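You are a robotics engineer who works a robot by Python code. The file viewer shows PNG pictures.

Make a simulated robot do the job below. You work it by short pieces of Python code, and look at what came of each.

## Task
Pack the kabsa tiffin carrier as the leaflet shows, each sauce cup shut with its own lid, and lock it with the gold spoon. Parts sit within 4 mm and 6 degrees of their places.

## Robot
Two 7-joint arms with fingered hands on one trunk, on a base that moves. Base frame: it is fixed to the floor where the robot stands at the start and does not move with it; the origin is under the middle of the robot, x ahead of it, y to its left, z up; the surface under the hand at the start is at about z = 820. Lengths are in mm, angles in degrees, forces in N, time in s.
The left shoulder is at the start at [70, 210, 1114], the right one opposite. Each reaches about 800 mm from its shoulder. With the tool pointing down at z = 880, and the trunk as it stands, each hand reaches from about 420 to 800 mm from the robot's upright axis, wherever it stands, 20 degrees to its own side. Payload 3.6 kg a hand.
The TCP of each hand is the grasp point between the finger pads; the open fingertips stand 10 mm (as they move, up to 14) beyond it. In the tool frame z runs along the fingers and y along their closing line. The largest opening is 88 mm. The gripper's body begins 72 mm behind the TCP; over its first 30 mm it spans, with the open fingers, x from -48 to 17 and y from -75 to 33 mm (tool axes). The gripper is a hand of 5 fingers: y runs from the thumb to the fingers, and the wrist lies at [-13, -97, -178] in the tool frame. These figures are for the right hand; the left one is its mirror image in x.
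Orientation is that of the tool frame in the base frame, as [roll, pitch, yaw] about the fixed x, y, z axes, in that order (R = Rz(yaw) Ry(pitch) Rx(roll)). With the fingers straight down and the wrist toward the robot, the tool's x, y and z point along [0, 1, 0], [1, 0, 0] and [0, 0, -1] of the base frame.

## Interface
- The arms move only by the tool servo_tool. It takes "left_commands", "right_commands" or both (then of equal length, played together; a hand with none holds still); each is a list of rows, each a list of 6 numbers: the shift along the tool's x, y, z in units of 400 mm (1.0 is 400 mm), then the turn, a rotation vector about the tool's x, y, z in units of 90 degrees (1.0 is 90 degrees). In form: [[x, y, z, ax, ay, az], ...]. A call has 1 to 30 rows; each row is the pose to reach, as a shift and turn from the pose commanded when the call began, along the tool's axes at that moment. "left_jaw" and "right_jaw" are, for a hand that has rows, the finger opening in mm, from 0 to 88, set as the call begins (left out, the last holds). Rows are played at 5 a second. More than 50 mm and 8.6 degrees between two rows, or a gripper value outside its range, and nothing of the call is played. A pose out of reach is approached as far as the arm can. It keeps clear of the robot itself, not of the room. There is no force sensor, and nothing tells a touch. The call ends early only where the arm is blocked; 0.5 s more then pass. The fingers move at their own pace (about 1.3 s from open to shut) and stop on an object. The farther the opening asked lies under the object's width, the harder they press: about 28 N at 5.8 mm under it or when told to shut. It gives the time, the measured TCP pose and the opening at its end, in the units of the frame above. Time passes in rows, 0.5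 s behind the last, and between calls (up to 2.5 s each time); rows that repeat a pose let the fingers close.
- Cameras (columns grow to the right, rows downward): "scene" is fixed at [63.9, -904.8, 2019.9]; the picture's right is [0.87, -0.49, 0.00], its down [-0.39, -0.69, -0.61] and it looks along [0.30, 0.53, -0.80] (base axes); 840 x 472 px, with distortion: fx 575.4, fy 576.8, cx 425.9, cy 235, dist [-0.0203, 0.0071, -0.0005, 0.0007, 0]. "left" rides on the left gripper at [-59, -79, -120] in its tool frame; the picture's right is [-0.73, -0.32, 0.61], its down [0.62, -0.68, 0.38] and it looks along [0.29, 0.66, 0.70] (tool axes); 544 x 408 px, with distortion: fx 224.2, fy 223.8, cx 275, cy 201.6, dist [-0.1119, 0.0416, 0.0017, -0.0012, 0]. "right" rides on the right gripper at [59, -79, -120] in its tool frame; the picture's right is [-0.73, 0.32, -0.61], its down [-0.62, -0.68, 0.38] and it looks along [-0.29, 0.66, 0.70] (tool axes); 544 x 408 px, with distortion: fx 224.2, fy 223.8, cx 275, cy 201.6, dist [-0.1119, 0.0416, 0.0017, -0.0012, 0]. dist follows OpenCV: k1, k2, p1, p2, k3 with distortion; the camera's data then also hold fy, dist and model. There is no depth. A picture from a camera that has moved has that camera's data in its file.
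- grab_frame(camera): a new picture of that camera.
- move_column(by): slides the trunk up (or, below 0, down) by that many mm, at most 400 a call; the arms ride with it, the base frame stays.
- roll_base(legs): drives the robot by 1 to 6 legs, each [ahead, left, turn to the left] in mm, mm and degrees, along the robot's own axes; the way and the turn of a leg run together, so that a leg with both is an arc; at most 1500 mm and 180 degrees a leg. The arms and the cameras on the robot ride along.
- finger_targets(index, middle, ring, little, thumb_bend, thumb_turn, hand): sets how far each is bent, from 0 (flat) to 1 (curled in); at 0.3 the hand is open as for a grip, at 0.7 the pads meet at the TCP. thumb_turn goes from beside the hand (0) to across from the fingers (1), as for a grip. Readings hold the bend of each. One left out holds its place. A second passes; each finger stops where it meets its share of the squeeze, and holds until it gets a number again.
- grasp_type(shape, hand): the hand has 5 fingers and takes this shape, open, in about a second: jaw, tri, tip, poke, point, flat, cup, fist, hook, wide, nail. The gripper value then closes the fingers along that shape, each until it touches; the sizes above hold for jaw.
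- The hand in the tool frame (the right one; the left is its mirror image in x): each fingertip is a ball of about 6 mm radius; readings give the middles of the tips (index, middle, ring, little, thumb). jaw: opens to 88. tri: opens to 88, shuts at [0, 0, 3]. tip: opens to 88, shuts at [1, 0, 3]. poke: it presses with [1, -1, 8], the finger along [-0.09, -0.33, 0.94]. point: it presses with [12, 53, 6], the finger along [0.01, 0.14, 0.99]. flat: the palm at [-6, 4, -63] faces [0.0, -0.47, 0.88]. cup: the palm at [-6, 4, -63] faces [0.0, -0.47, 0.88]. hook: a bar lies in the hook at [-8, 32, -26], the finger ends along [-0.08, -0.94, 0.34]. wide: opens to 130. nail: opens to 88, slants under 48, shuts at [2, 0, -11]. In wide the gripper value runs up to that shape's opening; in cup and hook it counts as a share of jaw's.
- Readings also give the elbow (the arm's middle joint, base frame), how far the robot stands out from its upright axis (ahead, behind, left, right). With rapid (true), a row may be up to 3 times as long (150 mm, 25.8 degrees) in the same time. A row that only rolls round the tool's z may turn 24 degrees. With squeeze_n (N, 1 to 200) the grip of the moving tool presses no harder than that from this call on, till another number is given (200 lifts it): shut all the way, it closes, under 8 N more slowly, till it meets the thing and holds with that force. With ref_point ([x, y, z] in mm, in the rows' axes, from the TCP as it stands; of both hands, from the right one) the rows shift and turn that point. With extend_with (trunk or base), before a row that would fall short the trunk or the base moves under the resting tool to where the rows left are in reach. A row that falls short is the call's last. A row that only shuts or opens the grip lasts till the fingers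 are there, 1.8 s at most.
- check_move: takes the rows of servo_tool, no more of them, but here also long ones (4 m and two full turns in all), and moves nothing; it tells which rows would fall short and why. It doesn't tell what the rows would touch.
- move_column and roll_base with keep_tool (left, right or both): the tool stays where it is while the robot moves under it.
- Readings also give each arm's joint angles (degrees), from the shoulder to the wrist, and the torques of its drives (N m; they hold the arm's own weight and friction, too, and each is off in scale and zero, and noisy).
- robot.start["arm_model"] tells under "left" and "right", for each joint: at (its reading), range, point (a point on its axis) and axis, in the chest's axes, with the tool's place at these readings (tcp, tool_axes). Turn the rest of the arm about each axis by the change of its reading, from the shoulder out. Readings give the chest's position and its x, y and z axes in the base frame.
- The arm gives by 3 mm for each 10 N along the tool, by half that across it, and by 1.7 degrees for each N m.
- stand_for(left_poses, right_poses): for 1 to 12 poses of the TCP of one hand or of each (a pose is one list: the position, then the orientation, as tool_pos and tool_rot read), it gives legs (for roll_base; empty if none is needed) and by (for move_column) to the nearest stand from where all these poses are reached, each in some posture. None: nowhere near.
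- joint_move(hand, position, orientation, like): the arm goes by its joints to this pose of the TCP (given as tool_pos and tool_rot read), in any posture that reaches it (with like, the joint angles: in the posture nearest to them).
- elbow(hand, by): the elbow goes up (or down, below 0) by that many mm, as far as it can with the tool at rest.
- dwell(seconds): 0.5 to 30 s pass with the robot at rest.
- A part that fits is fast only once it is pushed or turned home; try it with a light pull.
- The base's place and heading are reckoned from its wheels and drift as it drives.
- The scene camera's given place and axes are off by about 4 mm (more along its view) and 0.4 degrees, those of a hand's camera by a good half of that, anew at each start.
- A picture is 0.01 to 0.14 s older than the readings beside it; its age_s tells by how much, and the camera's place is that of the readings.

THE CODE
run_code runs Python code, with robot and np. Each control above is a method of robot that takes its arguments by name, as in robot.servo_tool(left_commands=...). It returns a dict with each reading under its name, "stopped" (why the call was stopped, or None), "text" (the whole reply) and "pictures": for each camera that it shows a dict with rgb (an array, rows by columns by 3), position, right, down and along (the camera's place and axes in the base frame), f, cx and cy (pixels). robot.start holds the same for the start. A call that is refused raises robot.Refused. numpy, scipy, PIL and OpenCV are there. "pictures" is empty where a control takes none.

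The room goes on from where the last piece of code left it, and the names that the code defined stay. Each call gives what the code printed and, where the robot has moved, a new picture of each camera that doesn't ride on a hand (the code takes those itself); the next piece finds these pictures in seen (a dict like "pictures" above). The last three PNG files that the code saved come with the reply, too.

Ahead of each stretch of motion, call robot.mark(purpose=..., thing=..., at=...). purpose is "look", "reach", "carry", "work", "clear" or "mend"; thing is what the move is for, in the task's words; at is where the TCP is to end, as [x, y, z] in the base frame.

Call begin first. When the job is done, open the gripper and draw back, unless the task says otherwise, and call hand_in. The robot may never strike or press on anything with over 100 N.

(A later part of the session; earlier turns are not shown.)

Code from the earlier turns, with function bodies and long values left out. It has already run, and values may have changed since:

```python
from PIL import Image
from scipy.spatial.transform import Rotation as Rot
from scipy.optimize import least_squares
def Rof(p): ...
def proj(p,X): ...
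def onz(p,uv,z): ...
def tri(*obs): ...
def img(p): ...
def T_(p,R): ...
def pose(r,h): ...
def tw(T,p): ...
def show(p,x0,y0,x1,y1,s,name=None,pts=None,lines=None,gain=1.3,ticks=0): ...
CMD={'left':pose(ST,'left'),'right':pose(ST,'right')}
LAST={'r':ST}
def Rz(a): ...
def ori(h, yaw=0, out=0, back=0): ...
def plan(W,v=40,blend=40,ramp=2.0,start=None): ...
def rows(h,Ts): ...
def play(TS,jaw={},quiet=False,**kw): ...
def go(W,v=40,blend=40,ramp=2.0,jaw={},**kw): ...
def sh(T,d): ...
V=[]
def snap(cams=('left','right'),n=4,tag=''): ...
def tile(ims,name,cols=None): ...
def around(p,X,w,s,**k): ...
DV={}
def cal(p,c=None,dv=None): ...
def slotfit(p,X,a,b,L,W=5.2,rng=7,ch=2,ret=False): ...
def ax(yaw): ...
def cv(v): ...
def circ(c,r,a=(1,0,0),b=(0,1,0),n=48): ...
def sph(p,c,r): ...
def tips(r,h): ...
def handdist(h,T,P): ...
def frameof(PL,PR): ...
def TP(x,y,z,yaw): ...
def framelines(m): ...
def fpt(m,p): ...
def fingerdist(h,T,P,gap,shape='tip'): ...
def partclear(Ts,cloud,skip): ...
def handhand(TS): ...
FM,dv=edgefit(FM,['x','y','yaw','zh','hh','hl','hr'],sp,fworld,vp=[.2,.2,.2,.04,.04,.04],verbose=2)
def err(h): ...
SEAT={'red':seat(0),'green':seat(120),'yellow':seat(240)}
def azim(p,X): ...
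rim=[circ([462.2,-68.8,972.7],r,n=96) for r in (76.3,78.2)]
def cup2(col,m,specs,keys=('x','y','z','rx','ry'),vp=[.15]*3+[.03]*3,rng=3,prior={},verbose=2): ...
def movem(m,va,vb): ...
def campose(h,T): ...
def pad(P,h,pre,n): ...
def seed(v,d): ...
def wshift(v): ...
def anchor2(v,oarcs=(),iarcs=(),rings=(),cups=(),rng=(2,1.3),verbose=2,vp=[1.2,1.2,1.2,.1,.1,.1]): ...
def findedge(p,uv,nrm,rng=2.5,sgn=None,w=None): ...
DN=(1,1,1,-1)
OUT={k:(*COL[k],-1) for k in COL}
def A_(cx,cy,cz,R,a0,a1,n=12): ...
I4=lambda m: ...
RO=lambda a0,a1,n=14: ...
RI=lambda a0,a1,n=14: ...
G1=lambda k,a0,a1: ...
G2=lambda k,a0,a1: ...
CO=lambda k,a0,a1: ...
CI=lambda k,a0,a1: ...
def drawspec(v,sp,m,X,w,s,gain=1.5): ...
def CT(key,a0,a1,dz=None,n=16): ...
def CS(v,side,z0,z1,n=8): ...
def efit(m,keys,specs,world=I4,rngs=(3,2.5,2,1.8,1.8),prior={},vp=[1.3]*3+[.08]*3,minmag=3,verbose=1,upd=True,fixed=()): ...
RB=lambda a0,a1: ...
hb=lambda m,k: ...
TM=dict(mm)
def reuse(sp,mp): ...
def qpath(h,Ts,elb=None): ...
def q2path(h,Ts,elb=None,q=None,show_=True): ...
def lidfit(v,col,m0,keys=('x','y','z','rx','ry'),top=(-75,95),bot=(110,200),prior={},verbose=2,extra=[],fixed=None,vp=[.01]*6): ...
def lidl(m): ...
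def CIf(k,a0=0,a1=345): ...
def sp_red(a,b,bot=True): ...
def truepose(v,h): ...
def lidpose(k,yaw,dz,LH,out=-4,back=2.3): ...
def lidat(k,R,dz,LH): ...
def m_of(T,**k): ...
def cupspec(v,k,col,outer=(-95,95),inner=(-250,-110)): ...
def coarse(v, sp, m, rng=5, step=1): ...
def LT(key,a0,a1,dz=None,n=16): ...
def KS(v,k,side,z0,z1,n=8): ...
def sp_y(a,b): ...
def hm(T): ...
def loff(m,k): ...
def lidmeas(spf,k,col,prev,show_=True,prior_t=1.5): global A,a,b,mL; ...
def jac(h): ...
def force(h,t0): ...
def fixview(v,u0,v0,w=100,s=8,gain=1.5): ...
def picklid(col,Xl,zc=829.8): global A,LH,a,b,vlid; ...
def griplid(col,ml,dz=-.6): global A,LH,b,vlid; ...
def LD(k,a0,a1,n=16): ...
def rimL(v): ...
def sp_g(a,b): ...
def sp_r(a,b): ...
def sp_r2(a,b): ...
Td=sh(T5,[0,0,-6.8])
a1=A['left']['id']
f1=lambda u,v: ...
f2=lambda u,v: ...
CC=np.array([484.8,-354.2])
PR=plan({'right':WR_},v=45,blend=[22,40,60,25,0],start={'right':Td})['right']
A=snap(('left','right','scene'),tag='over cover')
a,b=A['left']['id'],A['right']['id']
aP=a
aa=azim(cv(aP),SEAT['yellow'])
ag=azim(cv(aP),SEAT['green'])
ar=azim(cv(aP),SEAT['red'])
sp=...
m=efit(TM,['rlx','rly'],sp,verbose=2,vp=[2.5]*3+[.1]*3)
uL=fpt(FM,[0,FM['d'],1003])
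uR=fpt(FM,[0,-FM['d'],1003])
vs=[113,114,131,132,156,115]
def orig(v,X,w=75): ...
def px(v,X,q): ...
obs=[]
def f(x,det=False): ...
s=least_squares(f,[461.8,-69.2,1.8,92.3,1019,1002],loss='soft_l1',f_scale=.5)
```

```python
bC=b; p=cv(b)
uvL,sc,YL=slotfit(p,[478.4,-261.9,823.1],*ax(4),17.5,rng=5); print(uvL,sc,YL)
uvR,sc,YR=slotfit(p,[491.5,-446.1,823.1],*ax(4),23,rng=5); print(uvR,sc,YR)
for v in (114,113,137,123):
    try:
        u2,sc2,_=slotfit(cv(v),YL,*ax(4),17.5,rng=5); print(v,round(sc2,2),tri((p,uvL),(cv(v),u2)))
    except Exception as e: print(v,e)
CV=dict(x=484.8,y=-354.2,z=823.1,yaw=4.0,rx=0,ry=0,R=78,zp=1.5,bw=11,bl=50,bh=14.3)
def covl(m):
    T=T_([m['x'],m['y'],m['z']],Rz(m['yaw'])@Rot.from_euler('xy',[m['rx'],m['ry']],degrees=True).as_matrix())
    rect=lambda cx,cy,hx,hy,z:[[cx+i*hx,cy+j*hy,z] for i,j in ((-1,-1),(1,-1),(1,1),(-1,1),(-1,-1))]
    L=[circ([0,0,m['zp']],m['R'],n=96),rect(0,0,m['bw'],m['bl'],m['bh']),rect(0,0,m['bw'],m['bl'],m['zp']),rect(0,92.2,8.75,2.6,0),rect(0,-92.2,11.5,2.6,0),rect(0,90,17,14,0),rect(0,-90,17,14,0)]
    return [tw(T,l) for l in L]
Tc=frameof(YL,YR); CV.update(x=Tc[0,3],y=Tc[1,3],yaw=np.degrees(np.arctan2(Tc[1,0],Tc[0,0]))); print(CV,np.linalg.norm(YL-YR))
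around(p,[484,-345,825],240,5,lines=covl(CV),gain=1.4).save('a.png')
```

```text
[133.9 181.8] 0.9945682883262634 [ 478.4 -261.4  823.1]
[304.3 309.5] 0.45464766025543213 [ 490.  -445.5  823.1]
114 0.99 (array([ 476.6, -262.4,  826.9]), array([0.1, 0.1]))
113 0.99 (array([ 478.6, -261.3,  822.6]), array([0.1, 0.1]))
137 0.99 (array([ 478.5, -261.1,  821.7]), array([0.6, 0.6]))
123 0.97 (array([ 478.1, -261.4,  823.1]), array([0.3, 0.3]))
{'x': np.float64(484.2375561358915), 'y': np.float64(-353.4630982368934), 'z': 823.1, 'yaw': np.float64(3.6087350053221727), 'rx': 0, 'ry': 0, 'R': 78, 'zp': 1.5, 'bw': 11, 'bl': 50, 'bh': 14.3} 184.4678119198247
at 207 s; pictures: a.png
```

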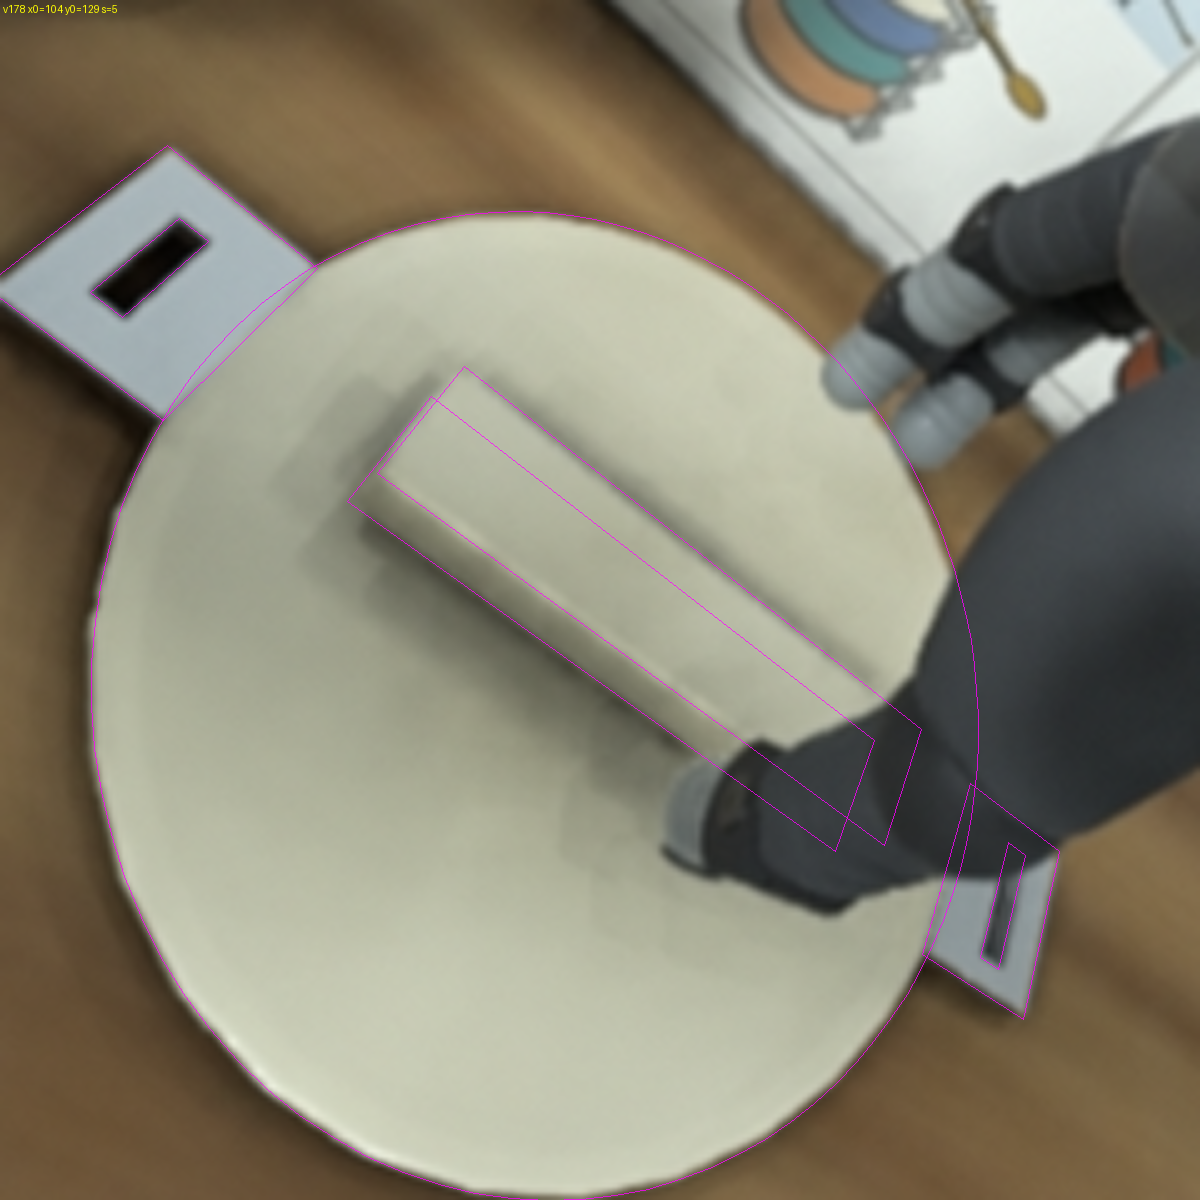

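```python
CV.update(x=484.5,y=-353.6,yaw=3.8)
R=ori('right',3.8,-2,2); e=err('right')
tgt=np.r_[np.array([484.5,-353.6])-(R@[-.3,-1.0,0])[:2]-.6*e[:2],835.6]; print(tgt)
go({'right':[T_(tgt,R)]},v=14,ramp=1.5,jaw={'right':38})
A=snap(('right',),tag='at cover'); b=A['right']['id']; p=cv(b)
uvL,sc,YL=slotfit(p,YL,*ax(4),17.5,rng=5); print(uvL,sc,YL)
Tc=T_(YL-Rz(3.8)@[0,92.2,0],Rz(3.8)); print('cover in tool',(np.linalg.inv(pose(LAST['r'],'right'))@Tc)[:3,3]); CV.update(x=Tc[0,3],y=Tc[1,3])
tp=tips(LAST['r'],'right'); print(tp[[0,1,4]])
around(p,[484,-335,825],290,4,lines=covl(CV)+[sph(p,tp[i],6) for i in (0,1,4)],gain=1.4).save('a.png')
```

```text
[ 485.8 -352.3  835.6]
t 208.3 stopped None chest [2.2, -0.8, 1163.9]
  right [ 485.6 -351.2  834.2] err [-0.2  1.1 -1.4] [0.4, -0.07, -0.23] gap 37.1 q [88.0, 77.0, -118.0, 113.0, 37.0, -37.0, 62.0]
[149.4 159.9] 0.9916660189628601 [ 478.8 -262.7  823.1]
cover in tool [-3.1 -1.3 11.2]
[[ 510.6 -342.5  831.7]
 [ 510.9 -357.   832.8]
 [ 463.3 -352.9  831.6]]
at 208 s; pictures: scene, a.png
```

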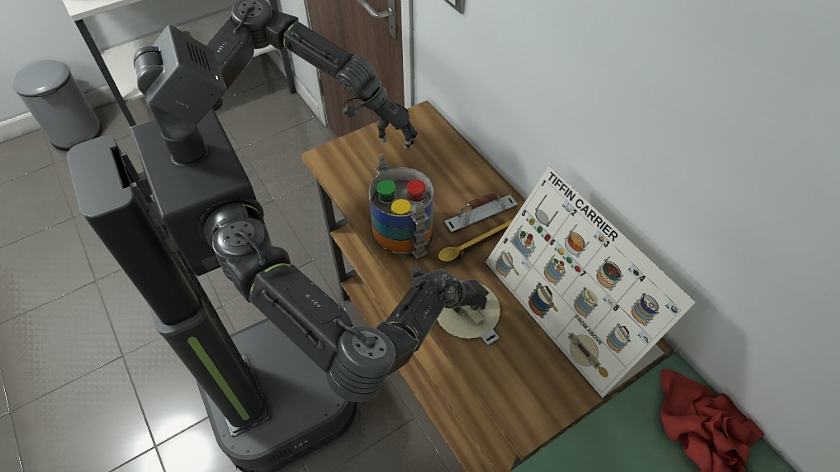

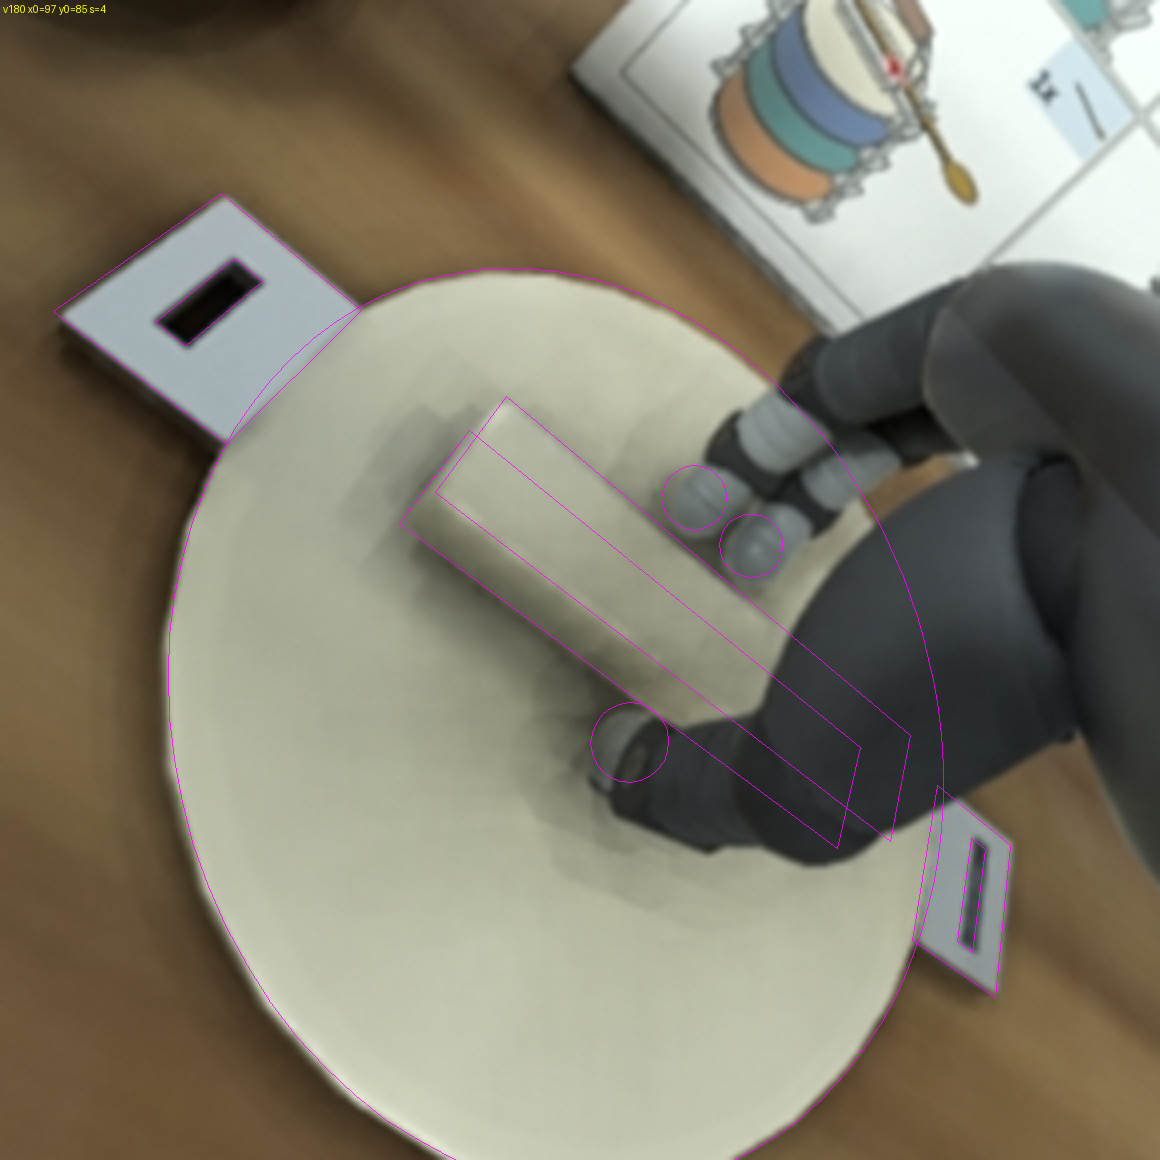

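```python
T0=sh(CMD['right'],[0,-.8,0])
play({'right':[T0]*3},jaw={'right':0},squeeze_n=22)
def covw(m): return T_([m['x'],m['y'],m['z']],Rz(m['yaw'])@Rot.from_euler('xy',[m['rx'],m['ry']],degrees=True).as_matrix())
def SG(p0,p1,n=6):
    # straight edge from p0 to p1 (functions of the model allowed); its right-hand side is the outer side
    def f(m):
        q0=np.array(p0(m) if callable(p0) else p0,float); q1=np.array(p1(m) if callable(p1) else p1,float); t=np.linspace(0,1,n)[:,None]
        return q0+t*(q1-q0),np.tile((q1-q0)/np.linalg.norm(q1-q0),(n,1))
    return f
def slotpts(v,T,keys=('L','R'),rng=4):
    o={}
    for k in keys:
        X=tw(T,[0,92.2 if k=='L' else -92.2,0])[0]; uv,sc,Y=slotfit(cv(v),X,T[:3,0],T[:3,1],17.5 if k=='L' else 23,rng=rng); o[k]=(uv,sc)
    return o
A=snap(('right',),tag='grip cover'); bG=b=A['right']['id']; o=slotpts(b,covw(CV)); print(o)
YL,YR=[onz(cv(b),o[k][0],823.1)[0] for k in 'LR']; print(YL,YR,np.linalg.norm(YL-YR))
Tc=frameof(YL,YR); CH=np.linalg.inv(pose(LAST['r'],'right'))@Tc; oG=o; print(CH[:3,3])
robot.mark(purpose='carry',thing='cover',at=[462,-69,1045])
play({'right':[sh(T0,[0,0,z]) for z in (4,12,25,40)]})
A=snap(('right',),tag='lift cover'); b=A['right']['id']; Tc=pose(LAST['r'],'right')@CH; o=slotpts(b,Tc,rng=6); print(o)
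def cov_of(T):
    e=Rot.from_matrix(T[:3,:3]).as_euler('xyz',degrees=True); return dict(CV,x=T[0,3],y=T[1,3],z=T[2,3],rx=e[0],ry=e[1],yaw=e[2])
around(cv(b),tw(Tc,[0,20,0]),290,4,lines=covl(cov_of(Tc)),gain=1.4).save('a.png')
```

```text
t 210.1 stopped None chest [1.7, -0.5, 1163.8]
  right [ 485.4 -350.9  834.4] err [-0.4  2.2 -1.2] [0.3, 0.02, -0.23] gap 14.5 q [88.0, 77.0, -118.0, 113.0, 38.0, -37.0, 61.0]
{'L': (array([149.7, 160.4]), 0.9917352795600891), 'R': (array([340.4, 308.1]), 0.974836528301239)}
[ 478.6 -262.7  823.1] [ 491.5 -447.6  823.1] 185.36173773301624
[-3.9 -1.  11.4]
t 211.5 stopped None chest [2.5, -1.3, 1163.8]
  right [ 484.6 -353.2  874.8] err [-1.2 -0.1 -0.8] [0.2, 0.01, -0.23] gap 13.7 q [93.0, 80.0, -115.0, 116.0, 46.0, -42.0, 54.0]
{'L': (array([150. , 161.3]), 0.9864783883094788), 'R': (array([341.1, 308.6]), 0.9775872230529785)}
at 211 s; pictures: scene, a.png
```

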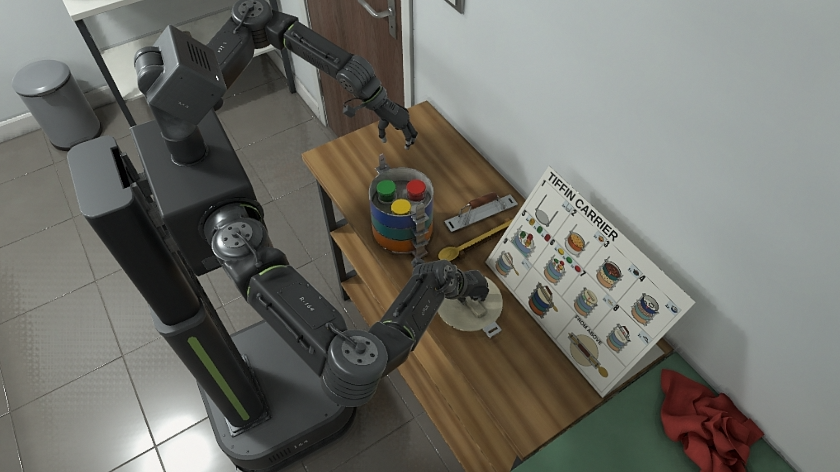

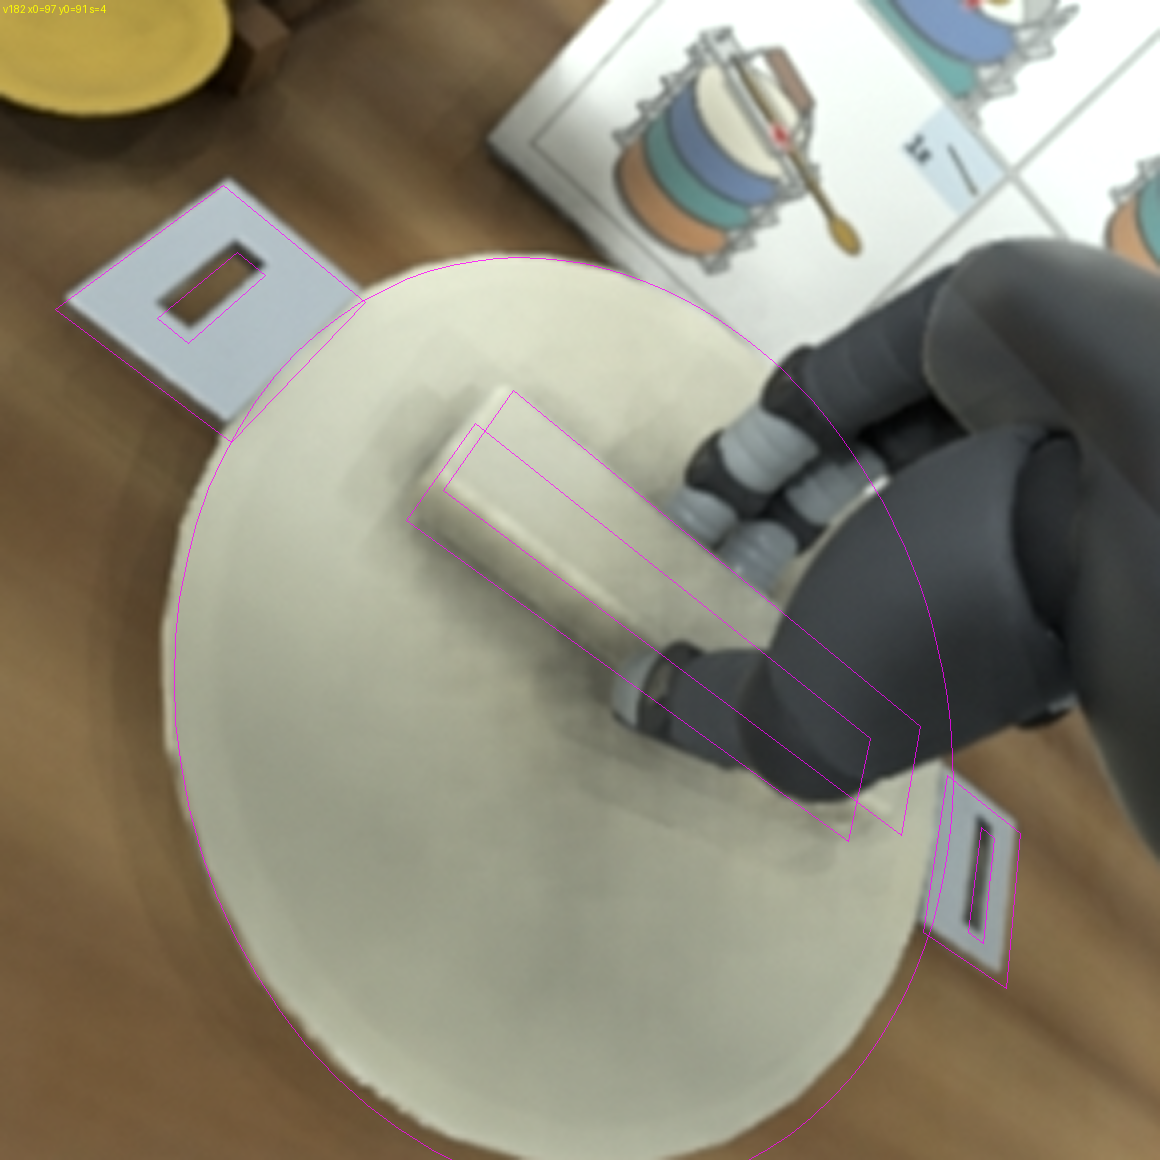

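```python
def Tcam(v): p=cv(v); return T_(p['position'],Rof(p).T)
def Tcam0(v): p=cal(V[v],None,np.zeros(6)); return T_(p['position'],Rof(p).T)
MC={}
for h in ('left','right'):
    Ms=np.array([np.linalg.inv(pose(v['rd'],h))@Tcam0(v['id']) for v in V if v['cam']==h and v.get('rd') and v['id']>60])
    MC[h]=T_(Ms[:,:3,3].mean(0),Rot.from_matrix(Ms[:,:3,:3]).mean().as_matrix()); print(h,MC[h][:3,3],Ms[:,:3,3].std(0))
def truepose(v,h): return Tcam(v)@np.linalg.inv(MC[h])
# cover pose from the table view: slots at the known spacing on a level plane
p=cv(bG)
def lev(z): return [onz(p,oG[k][0],z)[0] for k in 'LR']
zz=823.1
for _ in range(3):
    YL,YR=lev(zz); zz+=(np.linalg.norm(YL-YR)-184.5)/184.5*(p['position'][2]-zz)
zz=(zz+823.1)/2; YL,YR=lev(zz); print(zz,np.linalg.norm(YL-YR))
CH=np.linalg.inv(truepose(bG,'right'))@frameof(YL,YR); print(CH[:3,3])
def covspec(v,full=True):
    s=[(v,A_(0,0,'zp','R',115,235,24),DN,.3),(v,A_(0,0,'zp','R',35,70,8),DN,.4)]
    s+=[(v,SG([15,104,0],[-15,104,0]),None,.3),(v,SG([17,80,0],[17,102,0]),None,.3),(v,SG([-17,102,0],[-17,80,0]),None,.4)]
    return s
def covfit(v,T,pri=(.8,.8,.8,.7,.7,.7),extra=()):
    o=slotpts(v,T,rng=5); p=cv(v)
    def mk(d): return T@T_(d[:3],Rot.from_rotvec(np.radians(d[3:])).as_matrix())
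    def f(d): return np.r_[np.concatenate([(proj(p,tw(mk(d),[0,s*92.25,0]))[0]-o[k][0])/.3 for k,s in (('L',1),('R',-1))]),d/pri]
    d=least_squares(f,np.zeros(6)).x; print('slip',np.round(d,2),[round(o[k][1],2) for k in o]); return mk(d)
Tc=covfit(b,truepose(b,'right')@CH); CH=np.linalg.inv(truepose(b,'right'))@Tc
around(cv(b),tw(Tc,[0,20,0]),290,4,lines=covl(cov_of(Tc)),gain=1.4).save('a.png'); print(cov_of(Tc))
Tt=TP(FM['x'],FM['y'],1038,FM['yaw'])@np.linalg.inv(CH); Tt=sh(Tt,[1,-2,1.5]); print(Tt[:3,3])
T1=CMD['right']
WR_=[sh(T1,[18,10,110]),T_([497,-270,1068],Tt[:3,:3]),sh(Tt,[0,-25,14]),Tt]
PR=plan({'right':WR_},v=36,blend=[40,40,15,0])['right']
cloud=tw(CH,np.r_[circ([0,0,-4],78,n=60),circ([0,0,-4],45,n=30),[[x,s*y,-4] for x in (-17,0,17) for y in (85,95,104) for s in (-1,1)]])
partclear(PR,cloud,()); q2path('right',PR); handhand({'left':[CMD['left']]*len(PR),'right':PR})
print(min(min({**handdist('left',CMD['left'],tw(T,cloud)),**fingerdist('left',CMD['left'],tw(T,cloud),52,'tri')}.values()) for T in PR+[sh(Tt,[0,0,-z]) for z in (20,40,60)]))
r=robot.check_move(right_commands=rows('right',PR+[sh(Tt,[0,0,-62])])); print(r['text'][:60])
```

```text
left [ -61.4  -80.1 -120.7] [0.8 0.8 0.9]
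right [  57.2  -78.  -116.6] [0.7 0.8 0.8]
823.3890697560948 184.9308688665081
[-2.9 -0.3 12.2]
slip [-0.3 -0.2  0.2 -0.4  0.  -0.1] [0.99, 0.97]
{'x': np.float64(486.2595001014982), 'y': np.float64(-355.6305492466271), 'z': np.float64(862.8701116727258), 'yaw': np.float64(3.824632915264362), 'rx': np.float64(-0.35401057682081044), 'ry': np.float64(0.00912576144141875), 'R': 78, 'zp': 1.5, 'bw': 11, 'bl': 50, 'bh': 14.3}
[ 462.8  -67.5 1051.4]
55:leaf 64:leaf 75:teal 69:blue 54:blue 36:upr 24:upr 31:upr 31:upr 36:upr 33:upr 31:upr 20:upr 16:upr
80/m28 81/m27 80/m27 80/m25 78/m20 75/m15 71/m11 66/m8 61/m5 55/m3 49/m1 42/m0 37/m0 35/m0 end [114, 35, -102, 126, 67, -81, 92]
[343, 336, 329, 322, 310, 288, 266, 236, 204, 173, 143, 116, 93, 85]
46.00106670534206
every row is in reach
right fingertips at the last pose, as
at 211 s; pictures: scene, a.png
```

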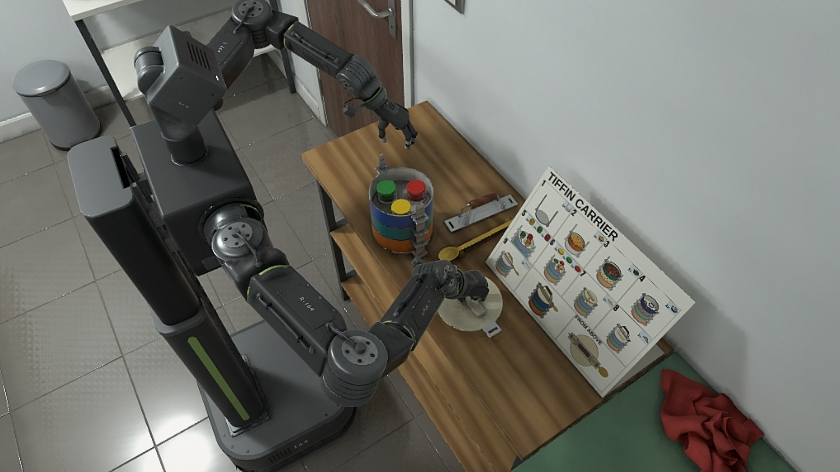

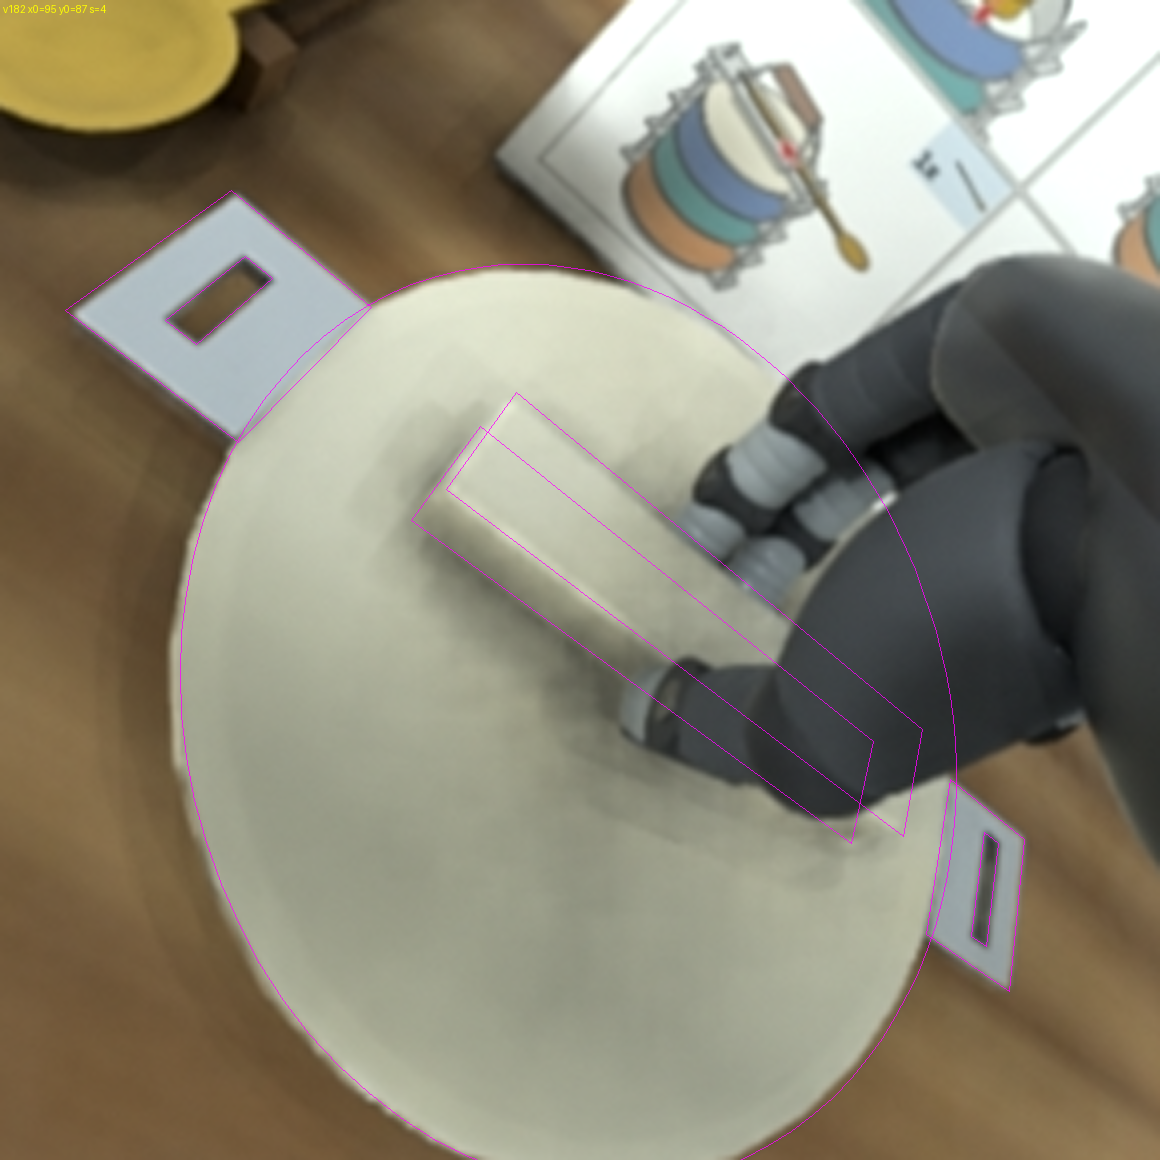

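```python
robot.mark(purpose='carry',thing='cover',at=Tt[:3,3].round(1).tolist())
play({'right':PR})
A=snap(('left','right','scene'),tag='cover over'); a,b=A['left']['id'],A['right']['id']; DV[a]=DV[aP].copy()
Tc=covfit(b,truepose(b,'right')@CH); CH=np.linalg.inv(truepose(b,'right'))@Tc; print({k:round(float(v),1) for k,v in cov_of(Tc).items()})
L=covl(cov_of(Tc))+framelines(FM)+rim
show(cv(a),270,0,544,290,4,gain=1.4,lines=L).save('a.png')
show(cv(b),20,80,400,408,3,gain=1.4,lines=L).save('b.png')
```

```text
t 215.5 stopped None chest [2.8, 0.4, 1160.2]
  right [ 461.8  -69.2 1048. ] err [-1.  -1.7 -3.4] [-0.08, -0.05, -0.32] gap 13.6 q [128.0, 31.0, -117.0, 127.0, 72.0, -69.0, 98.0]
slip [ 0.3  0.  -0.5 -0.5  0.   1.7] [0.97, 0.98]
{'x': 462.0, 'y': -71.8, 'z': 1036.0, 'yaw': 3.1, 'rx': -0.5, 'ry': -0.2, 'R': 78.0, 'zp': 1.5, 'bw': 11.0, 'bl': 50.0, 'bh': 14.3}
at 215 s; pictures: scene, a.png, b.png
```

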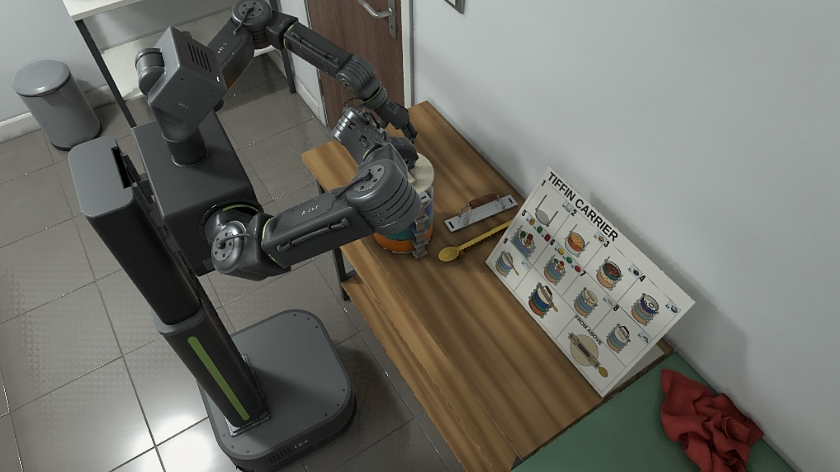

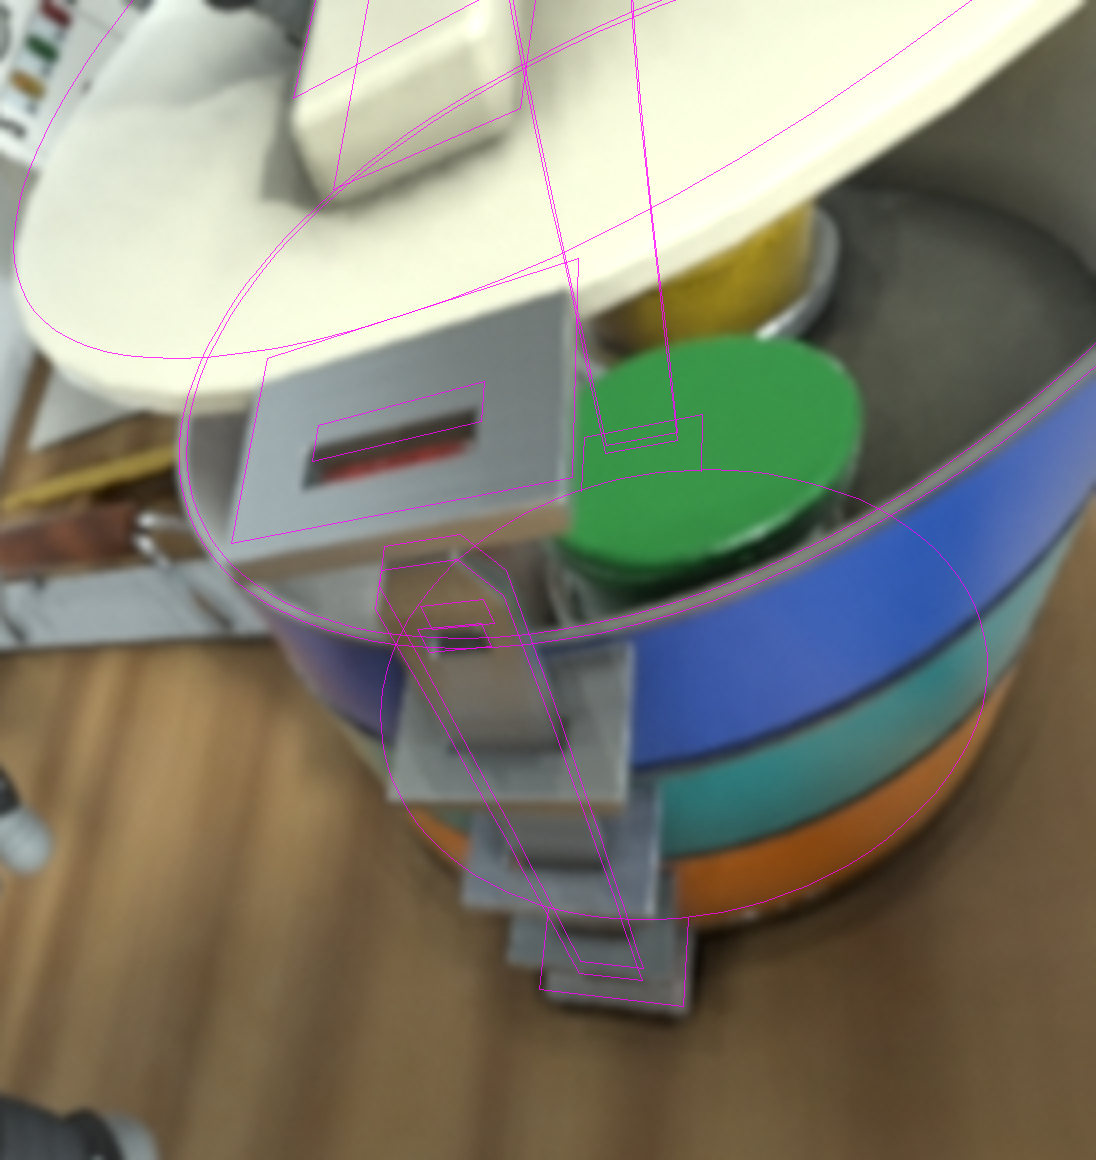

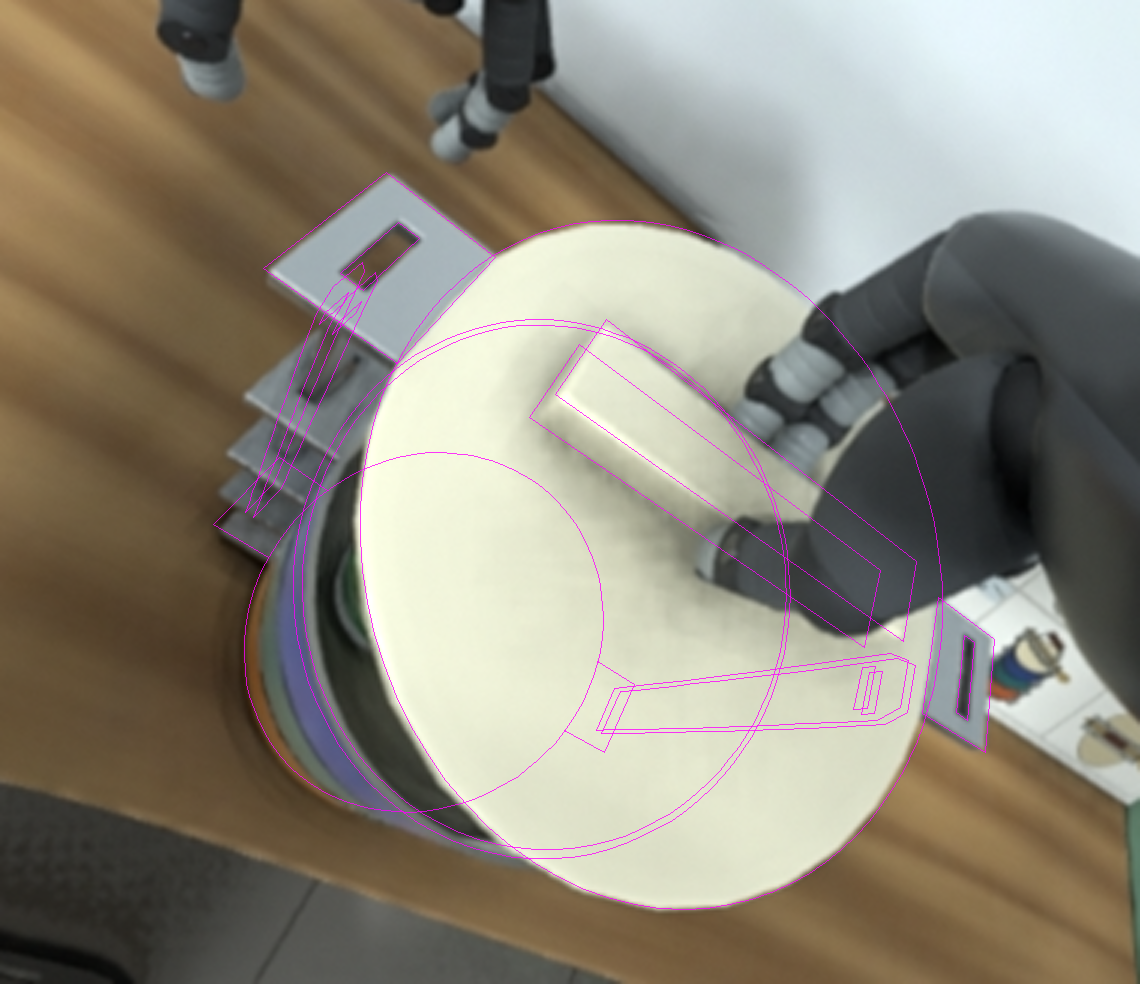

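```python
def bfit(m,keys,specs,pts=(),rngs=(3,2.5,2,1.8),prior={},vp=[2]*3+[.1]*3,minmag=3,verbose=1,fixed=(),extra=None):
    m=dict(m); keys=list(keys); allv={s[0] for s in specs}|{s[0] for s in pts}; vs=sorted(allv-set(fixed)); dv={v:DV.get(v,np.zeros(6)).copy() for v in allv}
    for rng in rngs:
        meas=[]; ps={v:cal(V[v],None,d) for v,d in dv.items()}
        for v,fn,w,sg in specs:
            p=ps[v]; X,Tn=fn(m); uv=proj(p,X); tt=proj(p,X+.3*Tn)-uv; tt/=np.linalg.norm(tt,axis=1,keepdims=True)
            n=np.c_[-tt[:,1],tt[:,0]]; o,mg=findedge(p,uv,n,rng,w=w)
            H_,W_=p['rgb'].shape[:2]; ok=(mg>minmag)&(uv[:,0]>3)&(uv[:,0]<W_-4)&(uv[:,1]>3)&(uv[:,1]<H_-4)
            meas.append((uv+o[:,None]*n,n,ok))
        rob=lambda z:np.sign(z)*np.sqrt(2*(np.sqrt(1+z*z)-1))
        def f(x,det=False):
            mm=dict(m); mm.update(zip(keys,x)); res=[]; pp=dict(ps)
            pp.update({v:cal(V[v],None,x[len(keys)+6*i:][:6]) for i,v in enumerate(vs)})
            for (v,fn,w,sg),(q,n,ok) in zip(specs,meas):
                e=((proj(pp[v],fn(mm)[0])-q)*n).sum(1)[ok]
                res.append(e if det else rob(e/sg)/np.sqrt(max(1,len(e)/3)))
            pe=[proj(pp[v],fn(mm))[0]-uv for v,fn,uv,sg in pts]
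            if det: return res,pe
            res+=[rob(e/s[3]) for e,s in zip(pe,pts)]
            if vs: res.append(x[len(keys):]/np.tile(vp,len(vs)))
            res.append([(mm[k]-a_)/b_ for k,(a_,b_) in prior.items()])
            if extra: res.append(extra(mm,pp))
            return np.concatenate(res)
        s=least_squares(f,np.concatenate([[m[k] for k in keys]]+[dv[v] for v in vs]),max_nfev=20)
        m.update(zip(keys,s.x)); dv.update({v:s.x[len(keys)+6*i:][:6] for i,v in enumerate(vs)})
    for v in vs: DV[v]=dv[v]
    if verbose:
        cov=np.sqrt(np.diag(np.linalg.pinv(s.jac.T@s.jac)))
        print({k:f'{m[k]:.2f}~{c:.2f}' for k,c in zip(keys,cov)})
        if verbose>1:
            e1,e2=f(s.x,True); print(*[f'{i}:v{sp[0]}:{len(e)}:{np.mean(e) if len(e) else 0:.2f}' for i,(sp,e) in enumerate(zip(specs,e1))]); print(*[f'p{i}:v{q[0]}:{np.round(e,1).tolist()}' for i,(q,e) in enumerate(zip(pts,e2))])
            for v in vs: print(v,np.round(DV[v][3:],2).tolist(),wshift(v))
    return m
def TT(m,k): return T_([m[k+'x'],m[k+'y'],m[k+'z']],Rot.from_euler('xyz',[m[k+'rx'],m[k+'ry'],m[k+'yaw']],degrees=True).as_matrix())
def mT(T,k):
    e=Rot.from_matrix(T[:3,:3]).as_euler('xyz',degrees=True); return {k+'x':T[0,3],k+'y':T[1,3],k+'z':T[2,3],k+'rx':e[0],k+'ry':e[1],k+'yaw':e[2]}
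def ON(k,fn): 
    def f(m): X,Tn=fn(m); T=TT(m,k); return tw(T,X),Tn@T[:3,:3].T
    return f
PT_=lambda k,p:(lambda m:tw(TT(m,k),p(m) if callable(p) else p))
TM.update(mT(TP(FM['x'],FM['y'],0,FM['yaw']),'F')); TM.update(mT(TP(461.8,-68.8,968,1.7),'B')); TM.update(eo=104.,ew=17.,zp=1.5,CR=78.)
def earspec(v,k,s=1,which='ofb'):
    o=[]
    if 'o' in which: o.append((v,ON(k,SG(lambda m:[s*14,s*m['eo'],0],lambda m:[-s*14,s*m['eo'],0])),None,.3))
    if 'f' in which: o.append((v,ON(k,SG(lambda m:[-m['ew'],s*86,0],lambda m:[-m['ew'],s*101,0])),None,.3))
    if 'b' in which: o.append((v,ON(k,SG(lambda m:[m['ew'],s*86,0],lambda m:[m['ew'],s*101,0])),None,.3))
    return o
def rectl(T,s): return [tw(T,[[17,s*78,0],[17,s*104,0],[-17,s*104,0],[-17,s*78,0]])]
tile([around(cv(v),[459,25,968],100,6,gain=1.6,lines=rectl(TT(TM,'B'),1)+framelines(FM)) for v in (177,137,156,115,a,b)],'a.png',3)
```

```text
at 215 s; pictures: a.png
```

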